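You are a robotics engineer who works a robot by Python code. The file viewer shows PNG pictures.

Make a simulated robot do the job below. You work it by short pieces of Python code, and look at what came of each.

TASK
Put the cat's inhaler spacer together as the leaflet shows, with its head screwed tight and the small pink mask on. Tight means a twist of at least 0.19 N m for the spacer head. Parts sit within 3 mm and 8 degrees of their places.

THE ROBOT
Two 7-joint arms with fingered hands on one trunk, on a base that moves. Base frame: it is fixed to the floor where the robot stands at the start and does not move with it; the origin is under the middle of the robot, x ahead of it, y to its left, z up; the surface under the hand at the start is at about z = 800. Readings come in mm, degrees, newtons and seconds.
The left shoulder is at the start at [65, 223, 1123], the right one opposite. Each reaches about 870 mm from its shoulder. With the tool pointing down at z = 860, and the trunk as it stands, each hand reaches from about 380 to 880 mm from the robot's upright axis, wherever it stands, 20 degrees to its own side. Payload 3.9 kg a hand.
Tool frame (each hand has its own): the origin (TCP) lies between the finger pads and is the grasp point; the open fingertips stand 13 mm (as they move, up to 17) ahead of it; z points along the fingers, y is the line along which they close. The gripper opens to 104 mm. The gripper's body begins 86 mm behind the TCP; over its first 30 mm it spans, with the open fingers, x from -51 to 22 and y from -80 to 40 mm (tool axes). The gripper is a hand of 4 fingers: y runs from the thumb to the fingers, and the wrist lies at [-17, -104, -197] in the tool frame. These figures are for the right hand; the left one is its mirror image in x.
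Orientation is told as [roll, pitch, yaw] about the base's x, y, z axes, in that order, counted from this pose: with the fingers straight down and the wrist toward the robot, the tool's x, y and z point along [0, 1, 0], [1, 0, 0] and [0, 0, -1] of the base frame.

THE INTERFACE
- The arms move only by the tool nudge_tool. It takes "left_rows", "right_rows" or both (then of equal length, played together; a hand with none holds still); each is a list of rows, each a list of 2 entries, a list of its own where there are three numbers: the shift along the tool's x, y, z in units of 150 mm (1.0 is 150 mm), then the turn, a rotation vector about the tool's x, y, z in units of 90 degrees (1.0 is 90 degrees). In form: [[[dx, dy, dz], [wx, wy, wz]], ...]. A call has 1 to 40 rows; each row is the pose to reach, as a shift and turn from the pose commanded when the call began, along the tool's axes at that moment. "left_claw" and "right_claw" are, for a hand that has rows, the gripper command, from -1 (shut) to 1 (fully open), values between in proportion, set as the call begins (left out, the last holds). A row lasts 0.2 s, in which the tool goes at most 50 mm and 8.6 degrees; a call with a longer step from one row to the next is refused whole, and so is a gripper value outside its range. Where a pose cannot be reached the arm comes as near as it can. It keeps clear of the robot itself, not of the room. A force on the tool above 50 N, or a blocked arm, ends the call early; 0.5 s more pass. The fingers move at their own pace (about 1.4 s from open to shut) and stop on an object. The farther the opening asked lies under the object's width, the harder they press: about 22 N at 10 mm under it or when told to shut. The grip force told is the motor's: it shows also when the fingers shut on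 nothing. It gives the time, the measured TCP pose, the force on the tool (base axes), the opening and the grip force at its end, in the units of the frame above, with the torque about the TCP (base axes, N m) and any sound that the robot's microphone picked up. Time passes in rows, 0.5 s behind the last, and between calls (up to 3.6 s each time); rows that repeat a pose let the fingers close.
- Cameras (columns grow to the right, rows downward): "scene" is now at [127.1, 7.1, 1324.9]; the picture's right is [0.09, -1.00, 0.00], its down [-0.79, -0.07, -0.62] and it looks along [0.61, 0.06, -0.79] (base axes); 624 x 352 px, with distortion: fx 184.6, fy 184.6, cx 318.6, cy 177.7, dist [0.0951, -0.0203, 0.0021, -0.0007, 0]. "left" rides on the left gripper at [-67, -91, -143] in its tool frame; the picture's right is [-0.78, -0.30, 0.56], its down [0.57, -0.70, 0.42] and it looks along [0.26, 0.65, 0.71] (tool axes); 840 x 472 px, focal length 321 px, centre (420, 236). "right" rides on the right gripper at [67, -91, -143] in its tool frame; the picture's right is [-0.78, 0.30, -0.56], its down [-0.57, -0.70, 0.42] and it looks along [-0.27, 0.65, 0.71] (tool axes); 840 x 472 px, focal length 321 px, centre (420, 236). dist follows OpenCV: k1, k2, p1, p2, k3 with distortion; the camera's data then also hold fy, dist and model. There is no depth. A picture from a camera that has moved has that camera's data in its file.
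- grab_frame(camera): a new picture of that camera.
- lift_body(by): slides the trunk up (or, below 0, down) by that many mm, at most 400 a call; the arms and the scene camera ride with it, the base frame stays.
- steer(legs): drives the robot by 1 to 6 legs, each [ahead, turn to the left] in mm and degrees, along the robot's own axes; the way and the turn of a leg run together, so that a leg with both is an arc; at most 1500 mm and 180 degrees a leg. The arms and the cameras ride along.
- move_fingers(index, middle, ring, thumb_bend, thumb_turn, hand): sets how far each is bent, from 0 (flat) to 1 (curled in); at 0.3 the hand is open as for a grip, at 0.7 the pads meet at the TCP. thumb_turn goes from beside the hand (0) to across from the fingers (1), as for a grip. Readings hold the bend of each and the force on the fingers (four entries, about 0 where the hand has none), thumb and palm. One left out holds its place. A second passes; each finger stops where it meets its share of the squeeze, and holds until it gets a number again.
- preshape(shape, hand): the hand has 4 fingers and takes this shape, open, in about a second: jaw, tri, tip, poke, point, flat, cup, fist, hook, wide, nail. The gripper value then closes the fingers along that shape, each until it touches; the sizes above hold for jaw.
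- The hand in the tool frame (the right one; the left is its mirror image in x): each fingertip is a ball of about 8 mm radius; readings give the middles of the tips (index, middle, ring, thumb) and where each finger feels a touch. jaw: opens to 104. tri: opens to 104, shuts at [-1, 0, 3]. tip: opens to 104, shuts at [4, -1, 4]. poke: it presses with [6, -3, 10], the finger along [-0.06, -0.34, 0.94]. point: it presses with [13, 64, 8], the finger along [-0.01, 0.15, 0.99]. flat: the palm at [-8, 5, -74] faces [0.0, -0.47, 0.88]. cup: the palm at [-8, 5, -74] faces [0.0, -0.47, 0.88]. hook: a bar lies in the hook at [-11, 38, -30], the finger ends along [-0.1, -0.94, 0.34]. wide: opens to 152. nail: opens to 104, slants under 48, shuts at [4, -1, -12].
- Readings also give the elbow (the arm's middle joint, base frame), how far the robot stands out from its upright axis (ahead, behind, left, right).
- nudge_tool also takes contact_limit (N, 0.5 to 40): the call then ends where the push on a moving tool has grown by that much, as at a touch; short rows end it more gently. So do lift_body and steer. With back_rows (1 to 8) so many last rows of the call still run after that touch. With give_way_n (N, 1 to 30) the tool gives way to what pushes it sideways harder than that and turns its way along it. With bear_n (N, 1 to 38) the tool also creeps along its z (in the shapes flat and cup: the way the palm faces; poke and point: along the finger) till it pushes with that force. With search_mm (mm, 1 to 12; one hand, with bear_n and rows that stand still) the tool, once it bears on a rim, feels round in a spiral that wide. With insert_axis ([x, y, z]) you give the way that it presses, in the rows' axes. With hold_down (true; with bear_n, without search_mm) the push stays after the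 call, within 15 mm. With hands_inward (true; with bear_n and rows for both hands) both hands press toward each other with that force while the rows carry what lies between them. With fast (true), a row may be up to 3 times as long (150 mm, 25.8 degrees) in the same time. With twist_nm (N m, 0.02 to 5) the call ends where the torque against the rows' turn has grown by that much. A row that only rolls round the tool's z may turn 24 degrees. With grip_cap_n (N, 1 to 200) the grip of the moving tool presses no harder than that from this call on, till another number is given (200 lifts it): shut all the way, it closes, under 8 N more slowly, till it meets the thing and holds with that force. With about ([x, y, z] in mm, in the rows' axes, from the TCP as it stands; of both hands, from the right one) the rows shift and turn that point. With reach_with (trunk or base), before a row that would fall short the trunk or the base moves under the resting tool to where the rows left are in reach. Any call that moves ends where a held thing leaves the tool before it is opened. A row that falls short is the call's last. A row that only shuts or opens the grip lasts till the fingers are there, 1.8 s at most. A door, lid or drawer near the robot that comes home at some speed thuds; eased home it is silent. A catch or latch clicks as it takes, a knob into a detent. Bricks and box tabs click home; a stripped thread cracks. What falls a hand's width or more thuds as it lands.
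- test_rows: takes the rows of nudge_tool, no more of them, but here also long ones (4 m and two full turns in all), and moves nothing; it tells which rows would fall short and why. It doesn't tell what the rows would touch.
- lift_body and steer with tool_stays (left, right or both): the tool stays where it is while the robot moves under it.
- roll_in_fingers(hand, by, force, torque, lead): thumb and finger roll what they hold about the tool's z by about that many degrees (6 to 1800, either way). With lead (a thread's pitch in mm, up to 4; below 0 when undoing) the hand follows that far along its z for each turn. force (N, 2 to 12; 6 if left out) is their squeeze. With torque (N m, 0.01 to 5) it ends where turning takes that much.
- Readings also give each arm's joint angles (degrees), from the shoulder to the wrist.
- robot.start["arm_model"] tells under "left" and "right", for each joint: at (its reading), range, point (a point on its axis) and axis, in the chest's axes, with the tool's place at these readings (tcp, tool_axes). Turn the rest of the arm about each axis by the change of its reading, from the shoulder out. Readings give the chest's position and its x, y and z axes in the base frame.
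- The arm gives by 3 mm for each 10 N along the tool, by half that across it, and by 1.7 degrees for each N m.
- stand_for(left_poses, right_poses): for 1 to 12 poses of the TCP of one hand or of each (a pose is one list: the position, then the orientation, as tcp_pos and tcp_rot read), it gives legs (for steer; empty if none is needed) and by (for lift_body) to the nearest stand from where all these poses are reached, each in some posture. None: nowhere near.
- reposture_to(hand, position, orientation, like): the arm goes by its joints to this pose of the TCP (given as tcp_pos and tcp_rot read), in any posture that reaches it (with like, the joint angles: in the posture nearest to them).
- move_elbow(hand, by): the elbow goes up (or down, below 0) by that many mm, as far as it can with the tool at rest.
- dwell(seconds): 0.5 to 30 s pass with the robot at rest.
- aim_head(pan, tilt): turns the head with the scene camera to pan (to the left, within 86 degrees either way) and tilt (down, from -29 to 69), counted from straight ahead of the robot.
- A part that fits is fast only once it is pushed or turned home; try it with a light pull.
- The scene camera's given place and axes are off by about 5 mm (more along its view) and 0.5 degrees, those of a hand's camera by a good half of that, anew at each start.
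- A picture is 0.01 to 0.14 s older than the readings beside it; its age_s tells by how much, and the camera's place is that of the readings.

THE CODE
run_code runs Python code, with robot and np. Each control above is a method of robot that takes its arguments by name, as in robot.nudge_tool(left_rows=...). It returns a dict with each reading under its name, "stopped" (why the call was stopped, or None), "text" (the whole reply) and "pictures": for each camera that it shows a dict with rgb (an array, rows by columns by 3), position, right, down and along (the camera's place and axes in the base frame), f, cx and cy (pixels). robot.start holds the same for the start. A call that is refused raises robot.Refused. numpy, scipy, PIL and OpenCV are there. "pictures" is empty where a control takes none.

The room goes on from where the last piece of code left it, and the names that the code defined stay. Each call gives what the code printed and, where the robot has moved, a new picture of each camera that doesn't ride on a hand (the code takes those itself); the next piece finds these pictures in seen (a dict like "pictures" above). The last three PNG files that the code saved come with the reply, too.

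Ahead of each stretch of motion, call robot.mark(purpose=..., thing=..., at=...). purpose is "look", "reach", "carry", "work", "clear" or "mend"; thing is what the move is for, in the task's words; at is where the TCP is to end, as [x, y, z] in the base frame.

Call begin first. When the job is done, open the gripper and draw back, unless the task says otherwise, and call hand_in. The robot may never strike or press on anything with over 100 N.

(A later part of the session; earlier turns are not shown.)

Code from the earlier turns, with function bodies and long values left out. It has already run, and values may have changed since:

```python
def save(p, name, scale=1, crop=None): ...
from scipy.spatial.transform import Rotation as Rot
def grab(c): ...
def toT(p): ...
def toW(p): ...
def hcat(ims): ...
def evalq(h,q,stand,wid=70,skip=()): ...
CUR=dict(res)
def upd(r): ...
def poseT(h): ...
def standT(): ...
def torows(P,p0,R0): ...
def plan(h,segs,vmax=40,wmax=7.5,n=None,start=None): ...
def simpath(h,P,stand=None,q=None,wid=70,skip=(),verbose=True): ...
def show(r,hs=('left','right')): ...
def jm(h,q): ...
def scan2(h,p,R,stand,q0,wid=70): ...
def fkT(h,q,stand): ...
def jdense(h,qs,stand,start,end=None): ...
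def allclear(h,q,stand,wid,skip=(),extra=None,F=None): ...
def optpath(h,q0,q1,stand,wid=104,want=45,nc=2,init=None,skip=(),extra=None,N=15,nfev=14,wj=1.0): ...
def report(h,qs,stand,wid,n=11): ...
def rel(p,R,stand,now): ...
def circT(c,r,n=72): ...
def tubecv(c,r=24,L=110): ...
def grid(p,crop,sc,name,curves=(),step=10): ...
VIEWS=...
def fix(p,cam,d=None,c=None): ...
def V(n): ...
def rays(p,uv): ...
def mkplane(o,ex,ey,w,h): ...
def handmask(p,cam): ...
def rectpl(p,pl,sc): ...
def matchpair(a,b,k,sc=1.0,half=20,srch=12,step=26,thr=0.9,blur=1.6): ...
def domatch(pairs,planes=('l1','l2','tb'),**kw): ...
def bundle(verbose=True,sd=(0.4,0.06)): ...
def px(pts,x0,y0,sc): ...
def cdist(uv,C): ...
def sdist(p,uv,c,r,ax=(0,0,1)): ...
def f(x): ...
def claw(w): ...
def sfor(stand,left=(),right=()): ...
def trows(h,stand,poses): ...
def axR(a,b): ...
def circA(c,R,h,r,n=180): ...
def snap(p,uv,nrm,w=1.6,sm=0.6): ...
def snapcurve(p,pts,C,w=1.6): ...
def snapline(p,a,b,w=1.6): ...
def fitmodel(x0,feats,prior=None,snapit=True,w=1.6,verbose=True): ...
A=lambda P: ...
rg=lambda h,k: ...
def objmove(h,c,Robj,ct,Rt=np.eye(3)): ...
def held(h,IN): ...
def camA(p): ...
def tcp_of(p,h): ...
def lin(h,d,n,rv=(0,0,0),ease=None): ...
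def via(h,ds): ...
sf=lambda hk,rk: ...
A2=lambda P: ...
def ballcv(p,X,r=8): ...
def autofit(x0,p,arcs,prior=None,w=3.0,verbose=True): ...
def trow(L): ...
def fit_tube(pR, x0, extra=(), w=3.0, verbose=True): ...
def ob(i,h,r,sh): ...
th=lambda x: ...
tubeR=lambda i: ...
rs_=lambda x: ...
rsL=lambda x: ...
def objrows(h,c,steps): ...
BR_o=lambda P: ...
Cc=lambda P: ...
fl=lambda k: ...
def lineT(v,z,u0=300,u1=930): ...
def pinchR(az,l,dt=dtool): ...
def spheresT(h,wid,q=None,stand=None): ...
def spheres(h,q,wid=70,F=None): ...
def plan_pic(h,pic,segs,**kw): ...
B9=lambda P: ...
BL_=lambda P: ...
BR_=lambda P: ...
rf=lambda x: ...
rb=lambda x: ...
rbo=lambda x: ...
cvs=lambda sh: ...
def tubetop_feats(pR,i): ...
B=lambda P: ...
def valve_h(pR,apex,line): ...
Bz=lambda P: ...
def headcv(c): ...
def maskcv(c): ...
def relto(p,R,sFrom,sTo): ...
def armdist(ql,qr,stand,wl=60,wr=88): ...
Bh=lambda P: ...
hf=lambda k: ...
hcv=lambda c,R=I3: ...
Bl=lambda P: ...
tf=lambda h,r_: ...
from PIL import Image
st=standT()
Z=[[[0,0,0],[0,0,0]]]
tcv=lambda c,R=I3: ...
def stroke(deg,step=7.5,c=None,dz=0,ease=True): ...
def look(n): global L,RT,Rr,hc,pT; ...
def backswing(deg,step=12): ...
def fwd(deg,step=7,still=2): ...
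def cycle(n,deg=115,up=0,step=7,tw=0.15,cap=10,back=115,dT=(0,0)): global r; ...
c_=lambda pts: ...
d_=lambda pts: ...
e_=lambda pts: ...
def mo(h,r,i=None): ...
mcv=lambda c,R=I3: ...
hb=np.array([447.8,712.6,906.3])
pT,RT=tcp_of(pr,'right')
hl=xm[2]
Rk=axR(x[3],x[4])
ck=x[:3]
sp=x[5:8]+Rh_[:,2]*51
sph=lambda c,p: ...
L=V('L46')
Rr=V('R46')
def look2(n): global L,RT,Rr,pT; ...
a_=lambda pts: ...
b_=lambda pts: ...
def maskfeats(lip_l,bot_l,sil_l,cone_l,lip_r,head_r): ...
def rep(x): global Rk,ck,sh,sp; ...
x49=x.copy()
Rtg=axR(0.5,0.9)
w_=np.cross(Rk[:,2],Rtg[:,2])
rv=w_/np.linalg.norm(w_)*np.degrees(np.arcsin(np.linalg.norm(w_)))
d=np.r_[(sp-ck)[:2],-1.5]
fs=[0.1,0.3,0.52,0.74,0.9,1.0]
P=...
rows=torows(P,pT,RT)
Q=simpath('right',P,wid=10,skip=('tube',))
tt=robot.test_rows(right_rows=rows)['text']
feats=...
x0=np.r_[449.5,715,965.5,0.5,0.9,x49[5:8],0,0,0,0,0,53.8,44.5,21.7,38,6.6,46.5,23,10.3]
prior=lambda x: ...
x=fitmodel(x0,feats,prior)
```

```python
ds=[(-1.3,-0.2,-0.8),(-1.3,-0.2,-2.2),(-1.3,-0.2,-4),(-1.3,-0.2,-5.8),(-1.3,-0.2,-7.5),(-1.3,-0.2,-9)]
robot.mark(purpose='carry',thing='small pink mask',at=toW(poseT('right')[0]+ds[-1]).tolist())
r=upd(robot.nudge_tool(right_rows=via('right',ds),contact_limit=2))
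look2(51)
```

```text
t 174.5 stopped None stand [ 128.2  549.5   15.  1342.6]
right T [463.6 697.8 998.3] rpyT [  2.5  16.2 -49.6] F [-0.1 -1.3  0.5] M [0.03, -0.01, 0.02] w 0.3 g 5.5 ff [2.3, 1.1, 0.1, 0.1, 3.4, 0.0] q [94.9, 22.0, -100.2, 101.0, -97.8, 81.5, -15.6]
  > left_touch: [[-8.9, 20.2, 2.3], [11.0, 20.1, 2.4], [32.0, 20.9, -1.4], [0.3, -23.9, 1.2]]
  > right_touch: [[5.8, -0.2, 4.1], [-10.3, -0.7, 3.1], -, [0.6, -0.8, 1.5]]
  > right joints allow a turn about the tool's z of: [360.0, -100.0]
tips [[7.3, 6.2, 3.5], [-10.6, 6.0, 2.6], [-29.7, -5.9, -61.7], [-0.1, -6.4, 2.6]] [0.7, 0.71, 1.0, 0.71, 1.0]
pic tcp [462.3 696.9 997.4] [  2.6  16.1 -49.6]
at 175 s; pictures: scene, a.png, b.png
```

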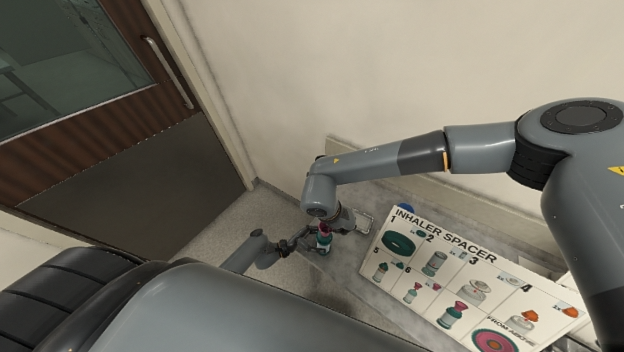

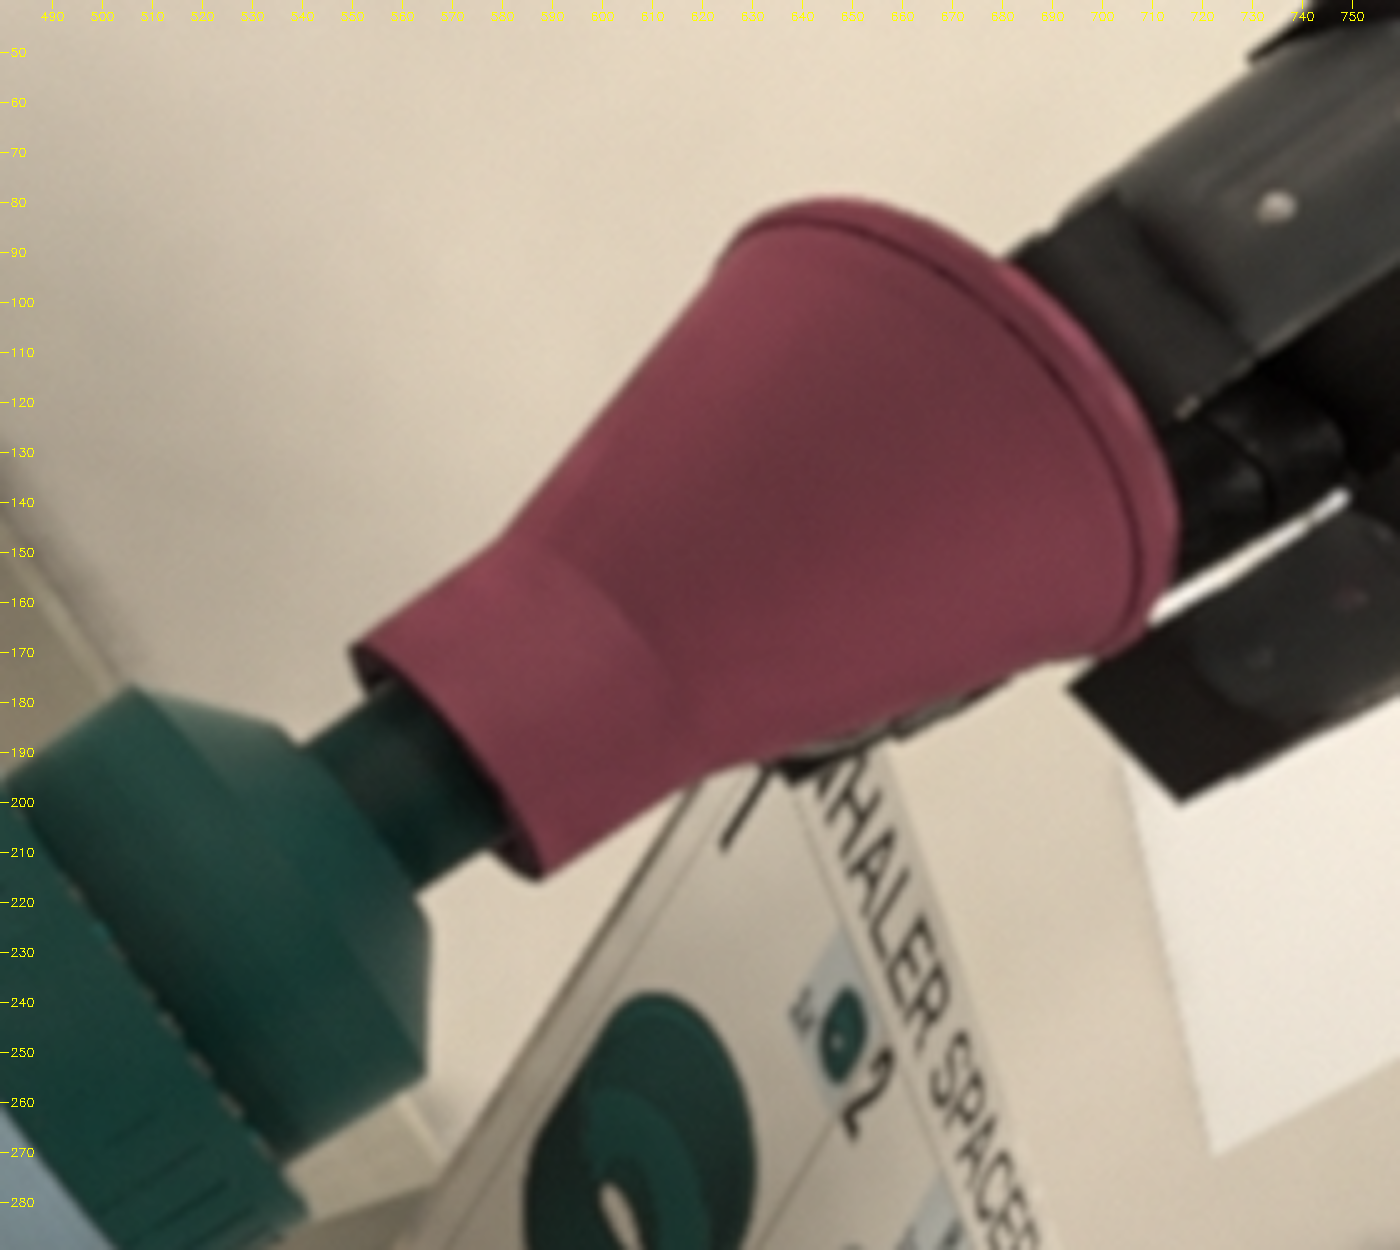

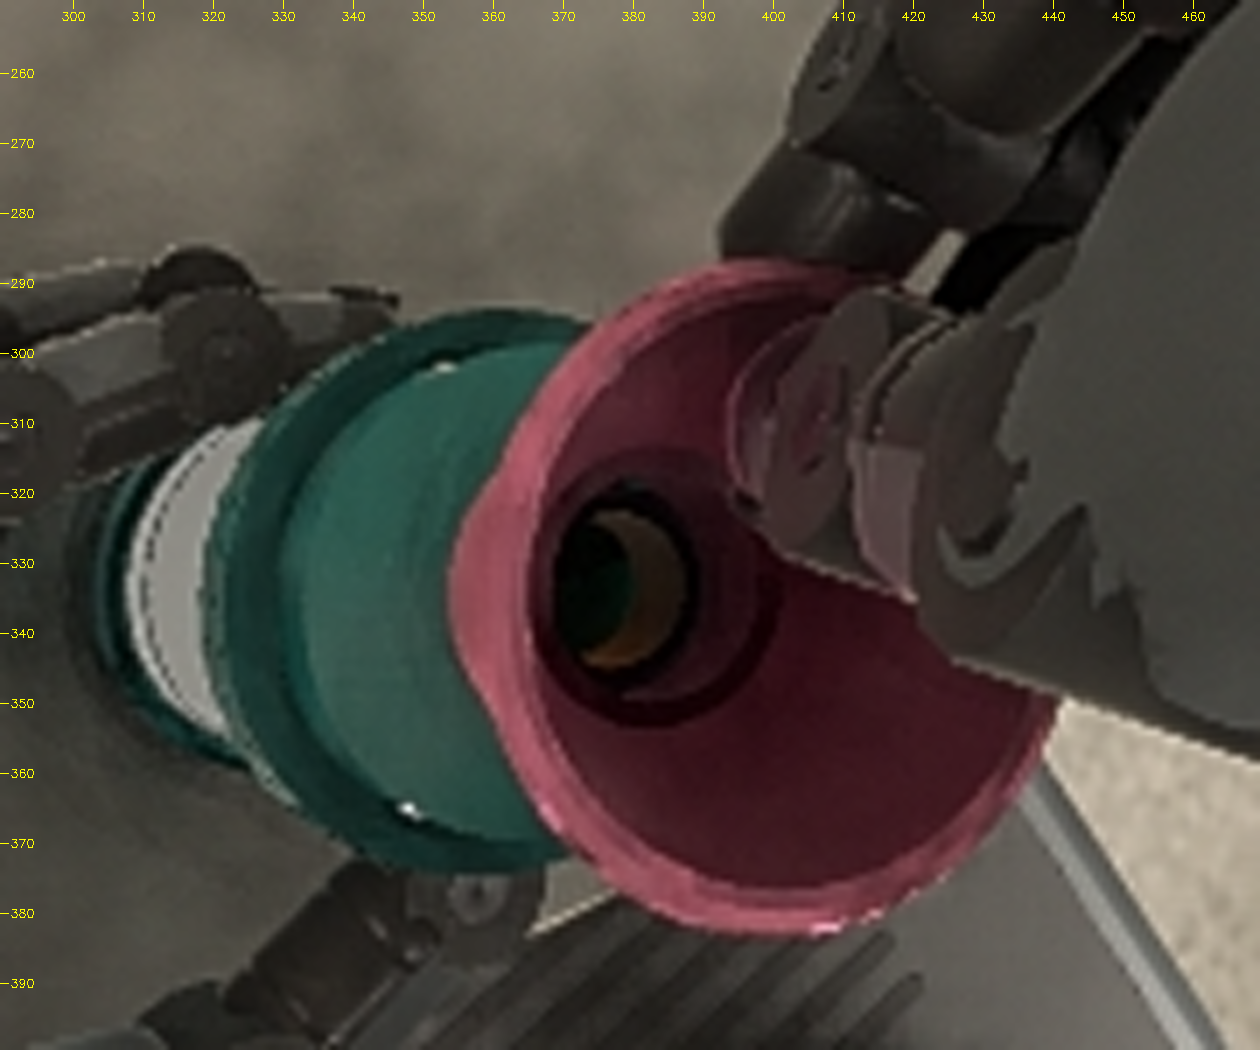

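```python
ds=[(0,0,-z) for z in np.arange(1.5,12.1,1.5)]
robot.mark(purpose='carry',thing='small pink mask',at=toW(poseT('right')[0]+[0,0,-9]).tolist())
r=upd(robot.nudge_tool(right_rows=via('right',ds),contact_limit=2.5))
look2(52)
```

```text
t 176.9 stopped stopped in row 8 (right hand): the force on the tool changed by as much as was asked; the commanded pose now lies on the row's line, as far along as the tool got stand [ 128.2  549.4   15.  1342.6]
right T [461.9 697.3 988.2] rpyT [  2.7  16.2 -49.4] F [-0.2  0.2  4.2] M [0.01, 0.02, 0.02] w 0.3 g 4.4 ff [1.8, 1.2, 0.1, 0.0, 4.4, 0.1] q [94.0, 21.2, -101.0, 100.1, -98.7, 80.8, -15.3]
  > left_touch: [[-8.5, 20.5, 2.0], [10.2, 19.7, 1.7], [32.0, 21.9, -1.6], [-0.2, -24.1, 0.7]]
  > right_touch: [[5.5, -1.6, 3.9], [-10.2, -1.3, 2.1], -, [-0.1, -1.5, 2.8]]
  > right joints allow a turn about the tool's z of: [360.0, -250.0]
  > heard: snap
  > stopped in row 8 (right hand): the force on the tool changed by as much as was asked; the commanded pose now lies on the row's line, as far along as the tool got
tips [[7.4, 5.2, 3.6], [-10.6, 4.9, 3.3], [-29.6, -5.0, -63.7], [0.2, -8.3, 2.0]] [0.7, 0.71, 1.0, 0.71, 1.0]
pic tcp [461.5 698.  987.5] [  2.7  16.2 -49.5]
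at 177 s; pictures: scene, a.png, b.png
```

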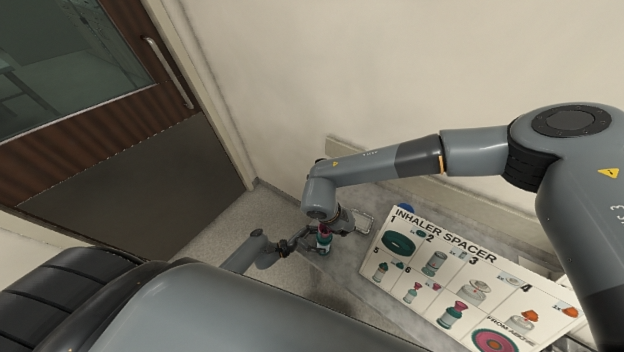

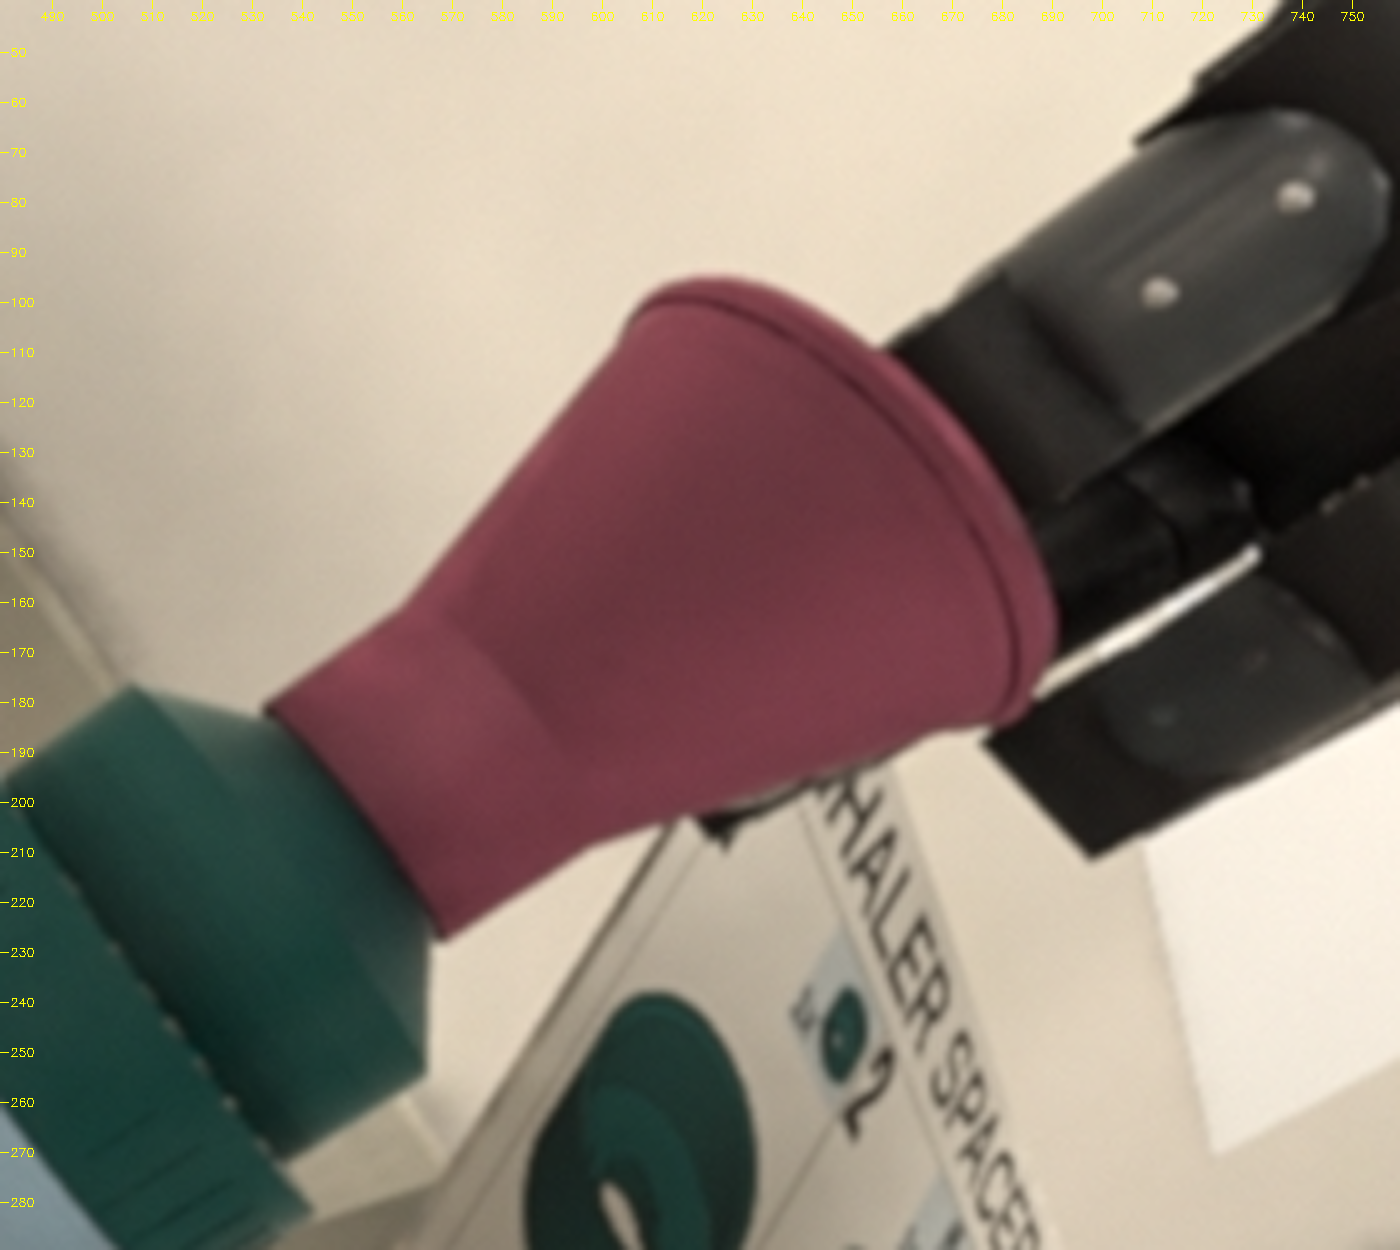

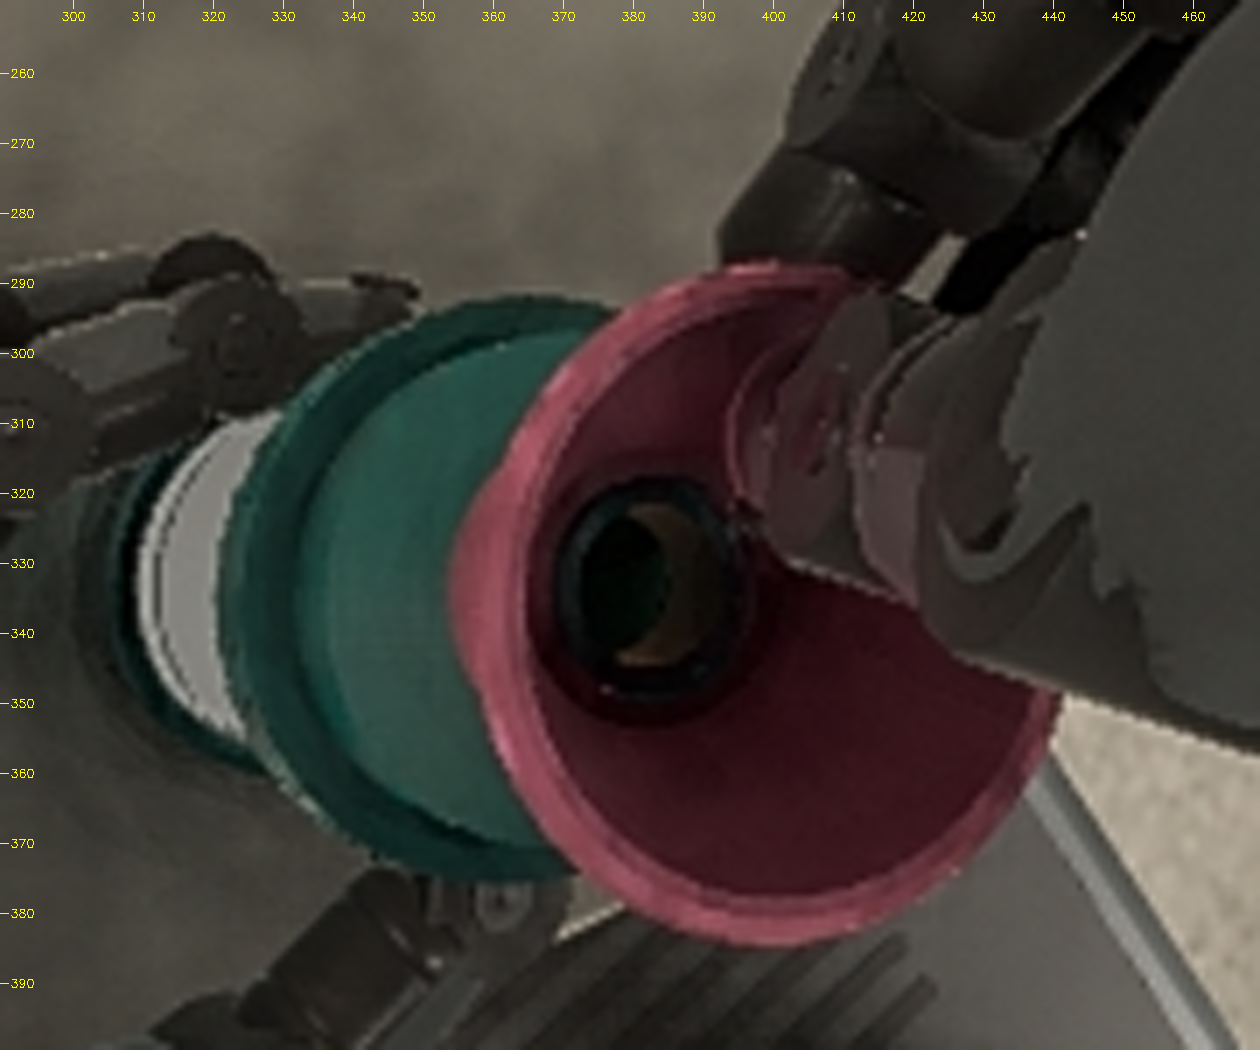

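```python
ds=[(0,0,z) for z in (1.0,1.8,2.4,2.9,3.3,3.7,4.0)]
robot.mark(purpose='work',thing='small pink mask',at=toW(poseT('right')[0]+[0,0,3]).tolist())
r=upd(robot.nudge_tool(right_rows=via('right',ds),contact_limit=5.8))
look2(53);show(r,('left',))
```

```text
t 178.8 stopped None stand [ 128.3  549.4   15.  1342.6]
right T [463.  696.4 992.1] rpyT [  2.6  16.2 -49.4] F [ 0.   0.3 -1. ] M [0.01, 0.02, 0.03] w 0.3 g 5.0 ff [1.3, 0.7, 0.0, 0.0, 1.8, 0.0] q [94.3, 21.5, -100.7, 100.4, -98.4, 81.1, -15.4]
  > left_touch: [[-8.8, 19.7, 3.6], [10.7, 19.9, 2.8], [32.1, 20.6, -1.9], [-0.3, -24.0, 0.5]]
  > right_touch: [[5.3, 0.0, 3.5], [-10.2, -0.7, 2.3], -, [-0.3, -1.0, 2.8]]
  > right joints allow a turn about the tool's z of: [360.0, -250.0]
tips [[7.4, 5.2, 3.6], [-10.6, 4.9, 3.3], [-29.6, -5.0, -63.7], [-0.9, -7.3, 2.4]] [0.7, 0.71, 1.0, 0.71, 1.0]
pic tcp [463.7 696.9 991.7] [  2.7  16.  -49.4]
t 178.8 stopped None stand [ 128.3  549.4   15.  1342.6]
left T [450.2 709.8 865.6] rpyT [-89.9  -0.3  14.6] F [-0.2 -0.4  1.3] M [0.0, -0.01, 0.02] w 34.4 g 22.3 ff [11.3, 6.8, 2.4, 0.0, 20.3, 0.1] q [-21.2, 19.6, -12.5, 87.5, 128.2, -53.1, -34.2]
  > left_touch: [[-8.8, 19.7, 3.6], [10.7, 19.9, 2.8], [32.1, 20.6, -1.9], [-0.3, -24.0, 0.5]]
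  > right_touch: [[5.3, 0.0, 3.5], [-10.2, -0.7, 2.3], -, [-0.3, -1.0, 2.8]]
  > right joints allow a turn about the tool's z of: [360.0, -250.0]
at 179 s; pictures: scene, a.png, b.png
```

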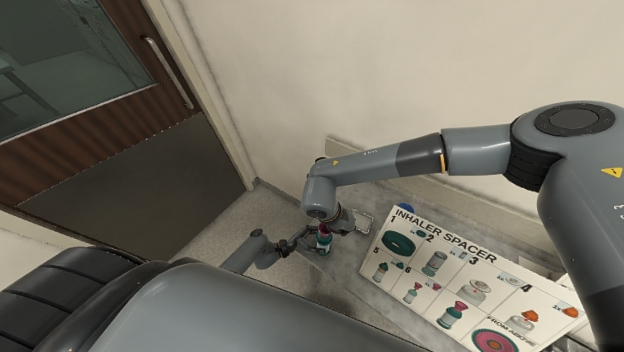

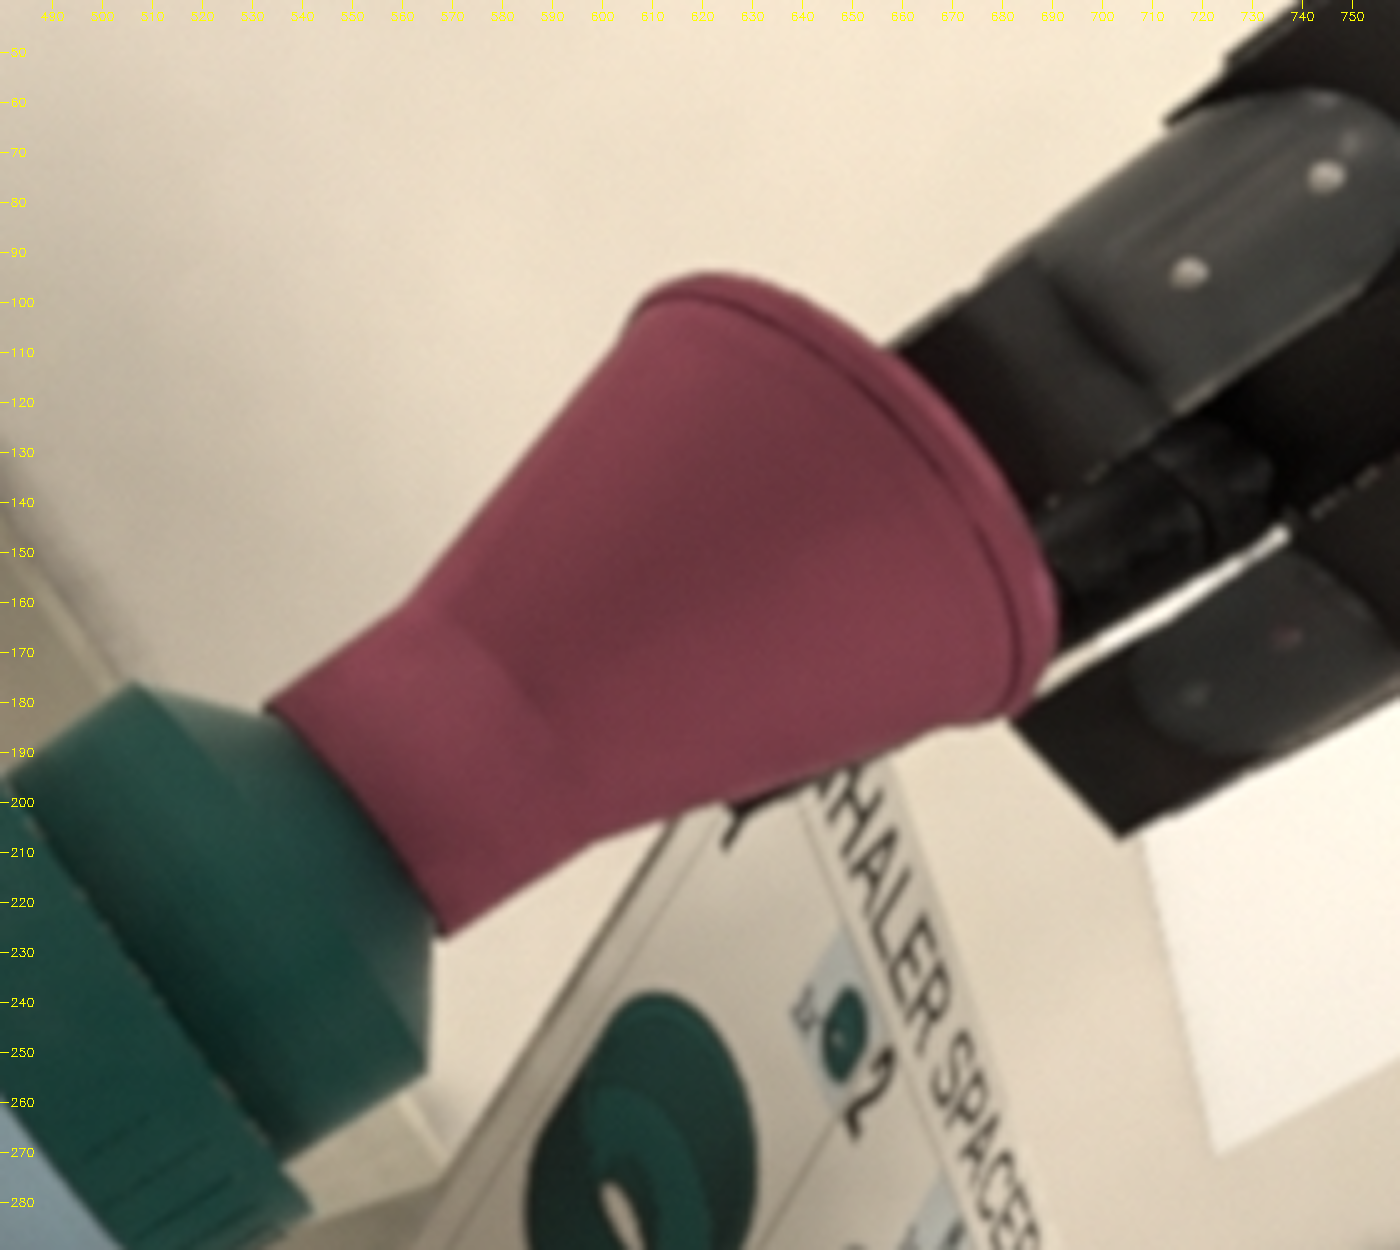

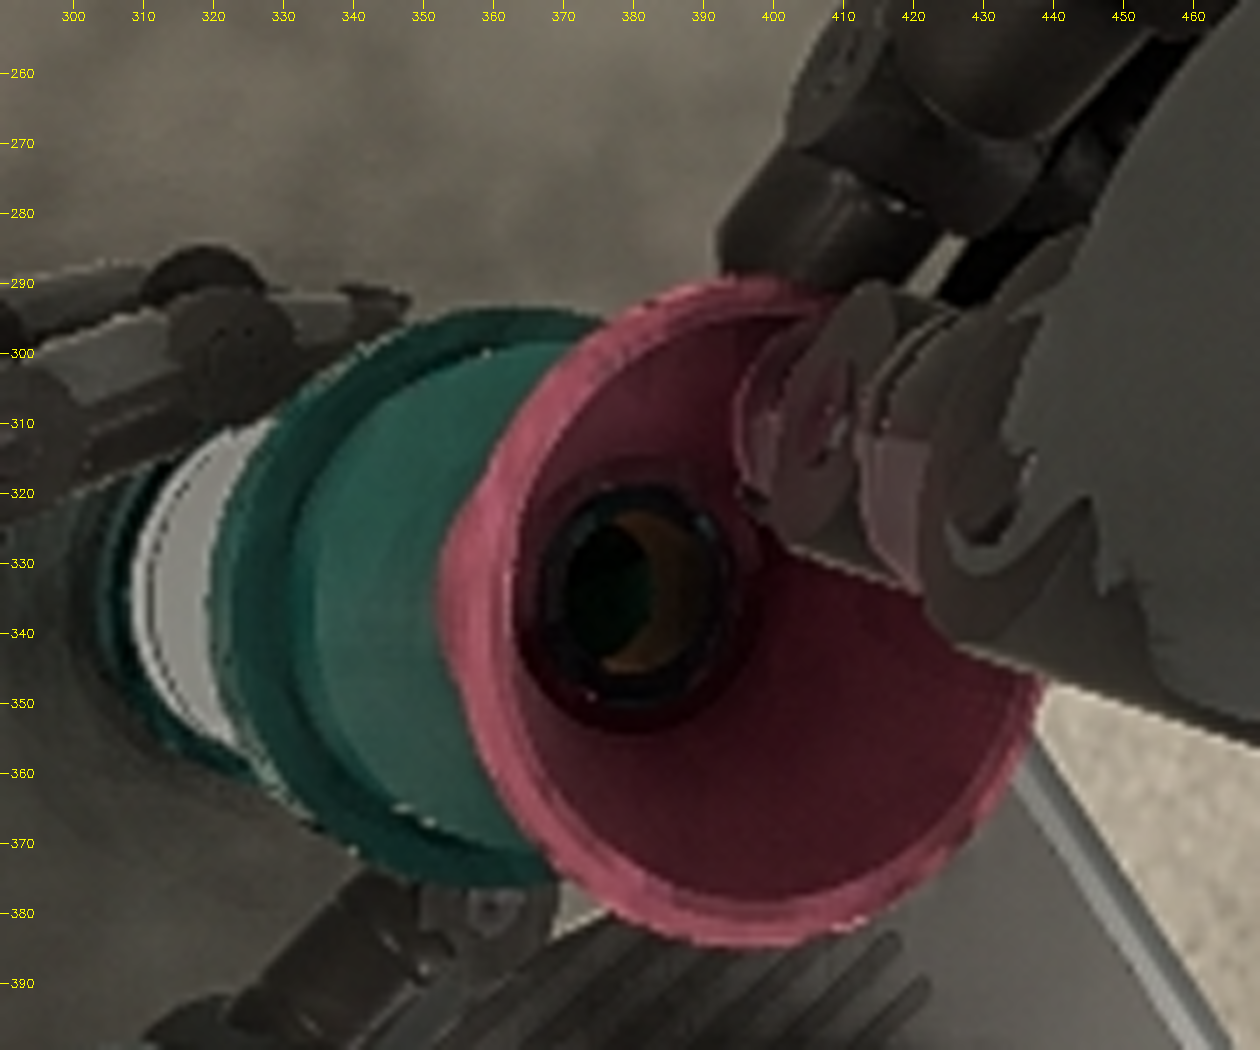

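```python
p0,R0=poseT('right')
end=p0-R0[:,2]*150+[-25,-5,0]
P,rows=plan('right',[([p0-R0[:,2]*70,p0-R0[:,2]*110,end],[R0,R0,R0])],vmax=34)
P=[(p0-R0[:,2]*5,R0)]+P;rows=Z+torows(P,p0,R0)
Q=simpath('right',P,wid=20,skip=('tube',))
tt=robot.test_rows(right_rows=rows)['text'];print(tt)
assert tt.startswith('every row') and min(min(evalq('right',q,standT(),20,('tube',)).values()) for q in Q)>50
robot.mark(purpose='clear',thing='small pink mask',at=toW(end).tolist())
r=upd(robot.nudge_tool(right_rows=rows,right_claw=claw(16)))
show(r)
pl=grab('left');pr=grab('right');VIEWS['L54']=(pl,'left');VIEWS['R54']=(pr,'right')
save(pl,'l.png');save(pr,'r.png')
```

```text
0 [464. 695. 997.] [  95   22 -100  101  -98   81  -16]  [('leaf1', 107), ('self', 133)]
1 [ 465.  693. 1005.] [  95   23 -100  102  -97   82  -16]  [('leaf1', 108), ('self', 134)]
2 [ 469.  686. 1032.] [ 98  27 -98 105 -95  83 -17]  [('leaf1', 112), ('self', 136)]
3 [ 472.  679. 1059.] [100  31 -96 108 -93  85 -18]  [('leaf1', 115), ('self', 137)]
4 [ 472.  672. 1086.] [102  34 -94 111 -91  87 -19]  [('leaf1', 118), ('self', 135)]
5 [ 469.  664. 1112.] [104  37 -92 113 -88  89 -20]  [('leaf1', 126), ('self', 130)]
6 [ 463.  658. 1129.] [105  39 -91 115 -86  90 -19]  [('self', 123), ('leaf1', 135)]
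7 [ 460.  655. 1136.] [105  40 -90 116 -85  90 -19]  [('self', 119), ('leaf1', 140)]
every row is in reach
right fingertips at the last pose, as now bent (base frame): [[640.0, 490.0, 1131.0], [624.0, 483.0, 1131.0], [607.0, 467.0, 1196.0], [629.0, 497.0, 1136.0]]
t 181.9 stopped None stand [ 128.2  549.4   15.  1342.6]
left T [450.  709.8 865.6] rpyT [-89.8  -0.2  14.6] F [-0.6  0.3  1.6] M [-0.03, 0.0, -0.01] w 34.4 g 22.1 ff [11.1, 6.6, 2.4, 0.0, 20.4, 0.0] q [-21.1, 19.6, -12.5, 87.5, 128.2, -53.1, -34.2]
right T [ 458.7  656.8 1137.5] rpyT [  2.7  16.2 -49.4] F [-0.1  0.9 -0.4] M [0.02, -0.03, 0.02] w 17.1 g 0.1 ff [0.0, 0.0, 0.1, 0.0, 0.1, 0.1] q [105.1, 39.3, -89.6, 116.1, -85.5, 90.9, -18.8]
  > left_touch: [[-8.9, 20.8, 3.3], [10.4, 20.3, 2.5], [32.3, 20.1, -1.6], [0.4, -23.7, 0.3]]
  > right joints allow a turn about the tool's z of: [250.0, -120.0]
at 182 s; pictures: scene, l.png, r.png
```

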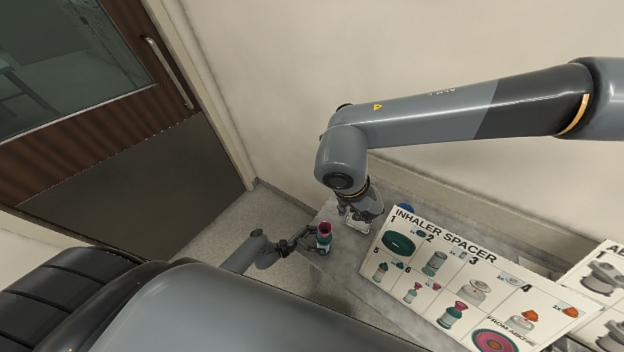

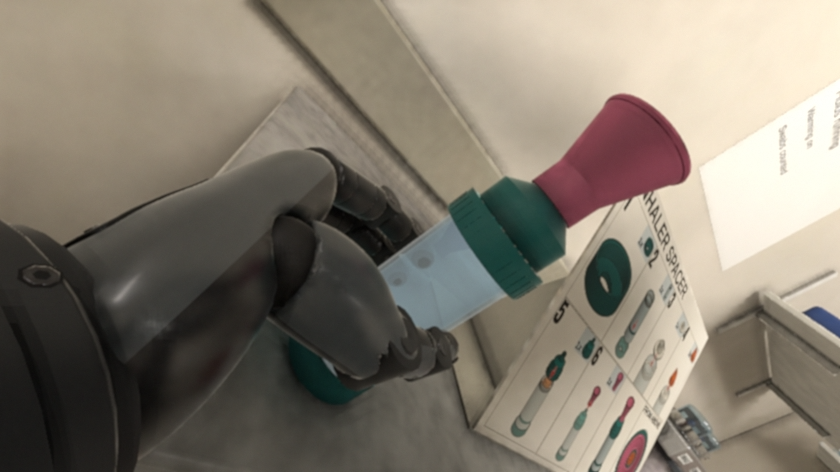

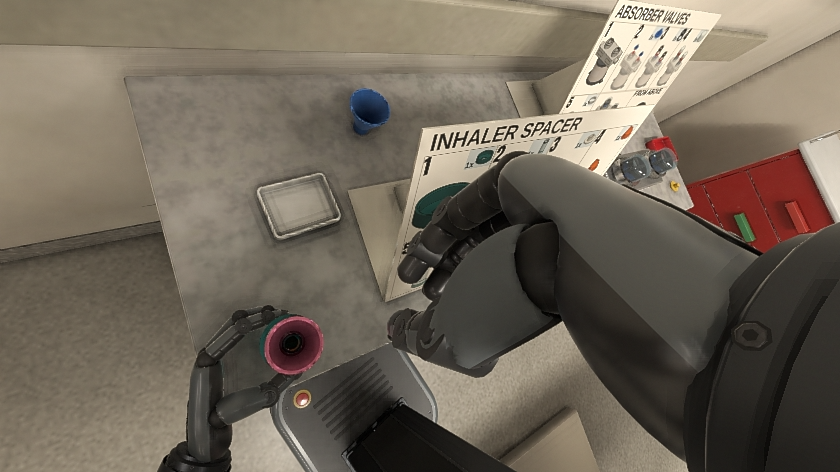

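```python
def boost(im,g=0.5): return (255*(im/255.)**g).astype(np.uint8)
Rr=V('R54');print(toT(Rr['position']))
ims=[boost(grid(Rr,(255,305,335,385),8,None))]
for n in ('R50','R52'): ims.append(boost(grid(V(n),(355,308,410,363),11,None)))
Image.fromarray(hcat(ims)).save('a.png')
L=V('L54');grid(L,(380,80,710,340),4,'b.png')
ims=[]
for n in VIEWS:
    if n in('R13','R9','R10','R11','R23','R24','R30','S7'): print(n,np.round(toT(V(n)['position'])))
```

```text
[ 472.8  729.1 1300.1]
R9 [318. 616. 945.]
R10 [317. 616. 935.]
R11 [317. 615. 939.]
R13 [318. 617. 937.]
R23 [ 766.  331. 1273.]
S7 [ 234.  601. 1555.]
R24 [ 779.  314. 1009.]
R30 [ 372.  638. 1113.]
at 182 s; pictures: a.png, b.png
```

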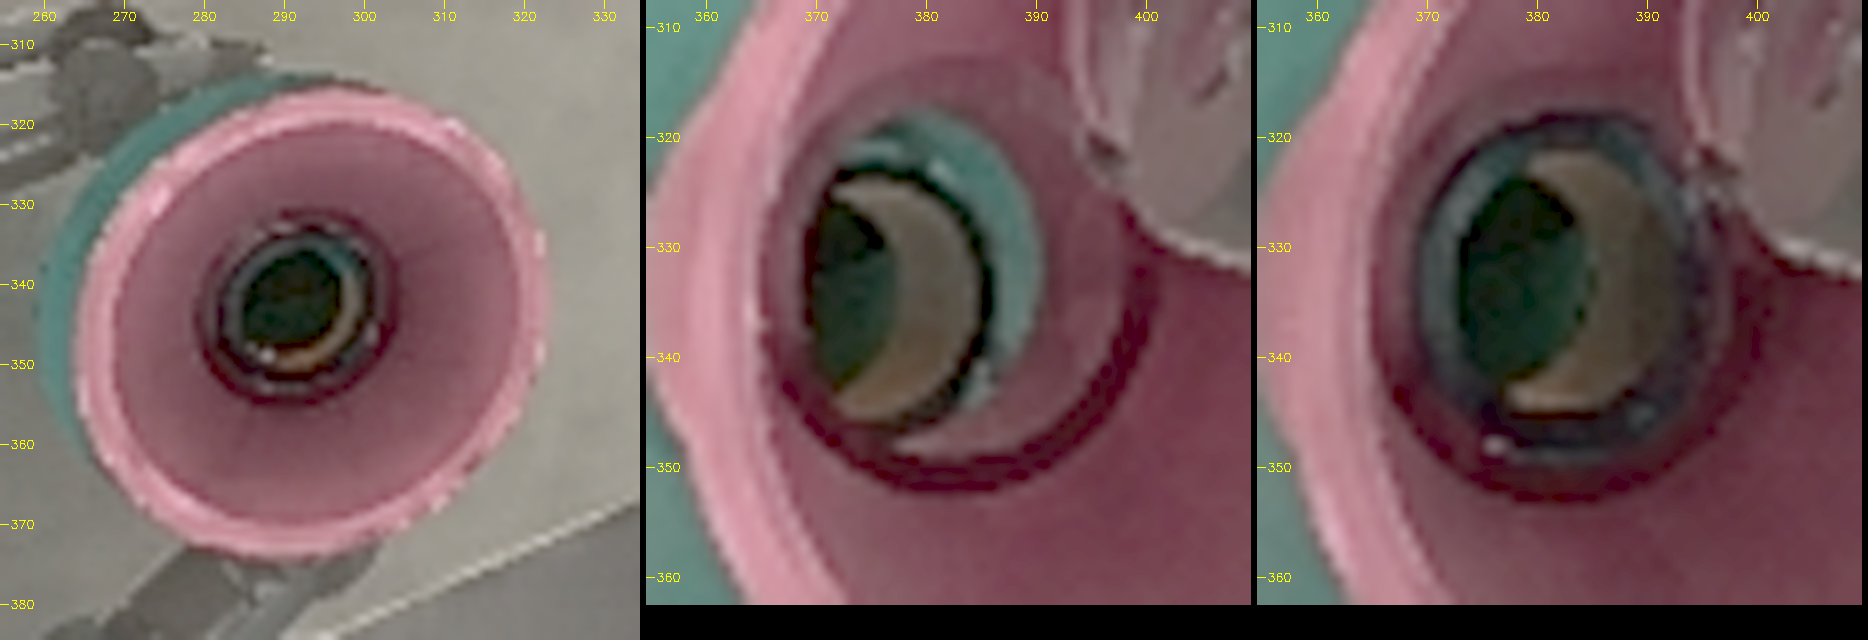

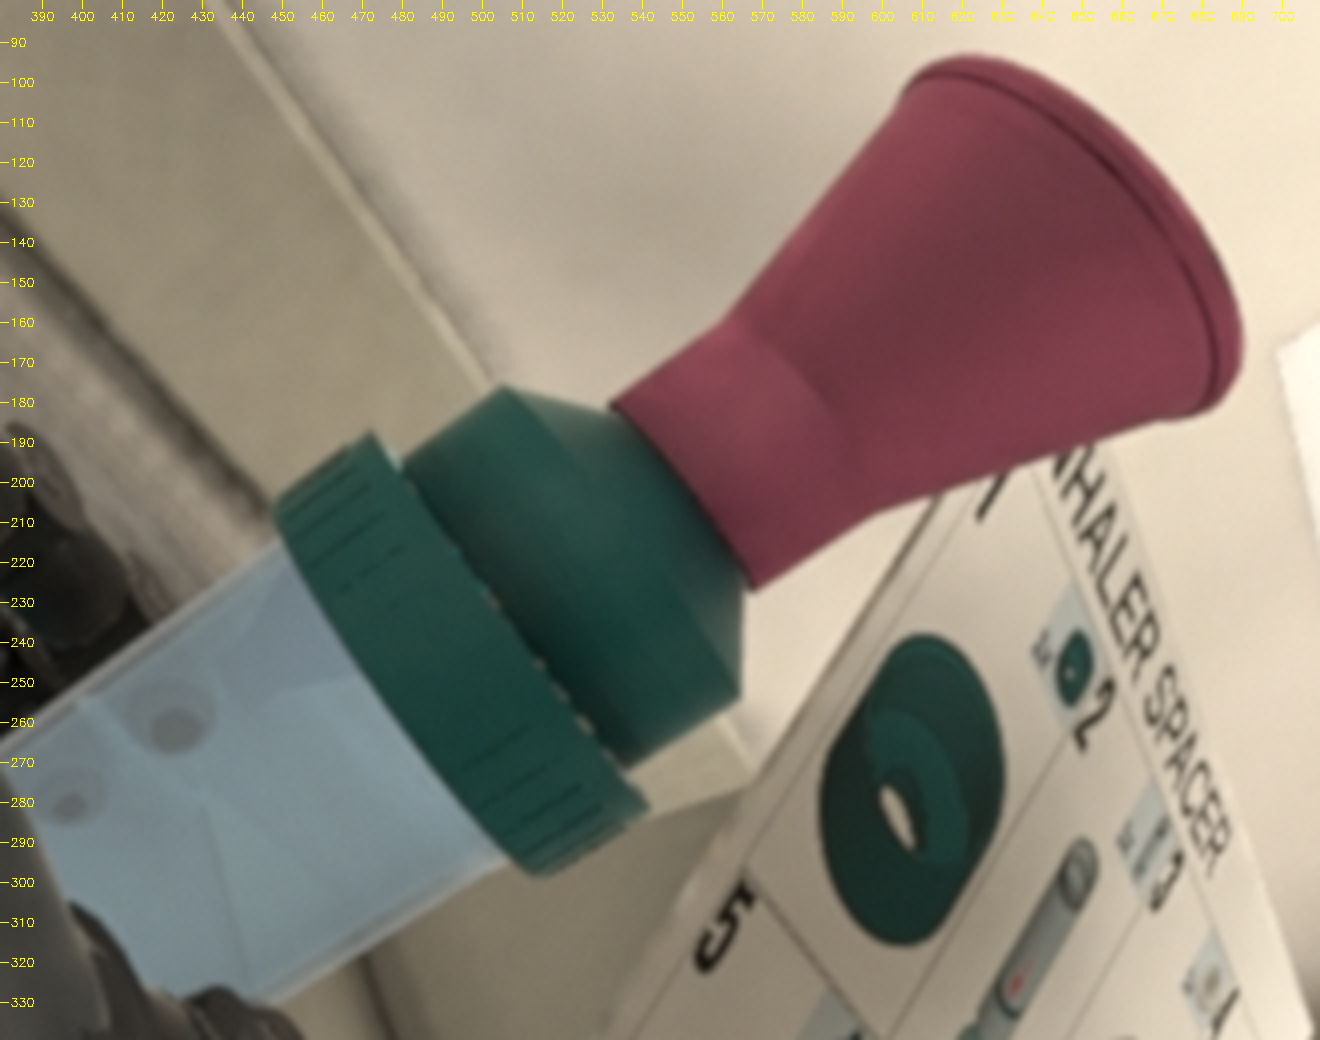

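```python
p0,R0=poseT('left')
end=p0-R0[:,2]*130+[0,0,35]
P,rows=plan('left',[([p0-R0[:,2]*60,p0-R0[:,2]*100,end],[R0,R0,R0])],vmax=30)
rows=Z+rows
Q=simpath('left',P,wid=90,skip=('tube',))
tt=robot.test_rows(left_rows=rows)['text'];print(tt)
print('pic earlier',tcp_of(VIEWS['L21'][0],'left')[0],tcp_of(VIEWS['L22'][0],'left')[0])
assert tt.startswith('every row') and min(min(evalq('left',q,standT(),90,('tube',)).values()) for q in Q)>10
robot.mark(purpose='clear',thing='inhaler spacer',at=toW(end).tolist())
r=upd(robot.nudge_tool(left_rows=rows,left_claw=claw(92),right_rows=Z*len(rows),right_claw=claw(92)))
show(r)
pl=grab('left');pr=grab('right');VIEWS['L55']=(pl,'left');VIEWS['R55']=(pr,'right')
save(pl,'l.png',2);save(pr,'r.png',2)
```

```text
0 [447. 722. 866.] [-21  20 -12  87 129 -54 -34]  [('table', 12), ('tray', 75)]
1 [440. 747. 866.] [-21  22  -9  86 130 -57 -34]  [('table', 15), ('tray', 93)]
2 [434. 772. 868.] [-21  24  -7  85 131 -59 -33]  [('table', 30), ('self', 114)]
3 [428. 796. 874.] [-21  26  -5  84 133 -61 -32]  [('table', 52), ('self', 123)]
4 [422. 818. 885.] [-22  28  -3  85 134 -63 -30]  [('table', 77), ('self', 134)]
5 [419. 831. 895.] [-23  30  -2  87 135 -63 -29]  [('table', 93), ('self', 141)]
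6 [417. 836. 901.] [-23  30  -2  88 135 -63 -28]  [('table', 100), ('self', 145)]
every row is in reach
left fingertips at the last pose, as now bent (base frame): [[670.0, 670.0, 911.0], [671.0, 670.0, 891.0], [672.0, 674.0, 870.0], [617.0, 673.0, 901.0]]
pic earlier [404.6 892.1 949.2] [435.6 763.7 878.9]
t 185.2 stopped None stand [ 128.3  549.5   15.  1342.6]
left T [417.8 836.3 901. ] rpyT [-89.8  -0.2  14.7] F [ 0.4 -0.7 -0.1] M [0.03, -0.01, 0.0] w 92.0 g 0.0 ff [0.1, 0.0, 0.1, 0.0, 0.0, 0.0] q [-23.1, 30.0, -1.1, 87.6, 134.6, -63.7, -27.9]
right T [ 459.1  656.9 1137. ] rpyT [  2.6  16.1 -49.4] F [ 0.2 -0.   1.1] M [-0.03, 0.02, -0.04] w 91.5 g 0.0 ff [0.0, 0.0, 0.0, 0.0, 0.1, 0.1] q [105.0, 39.3, -89.6, 116.1, -85.6, 90.9, -18.9]
  > left joints allow a turn about the tool's z of: [60.0, -190.0]
  > right joints allow a turn about the tool's z of: [250.0, -120.0]
at 185 s; pictures: scene, l.png, r.png
```

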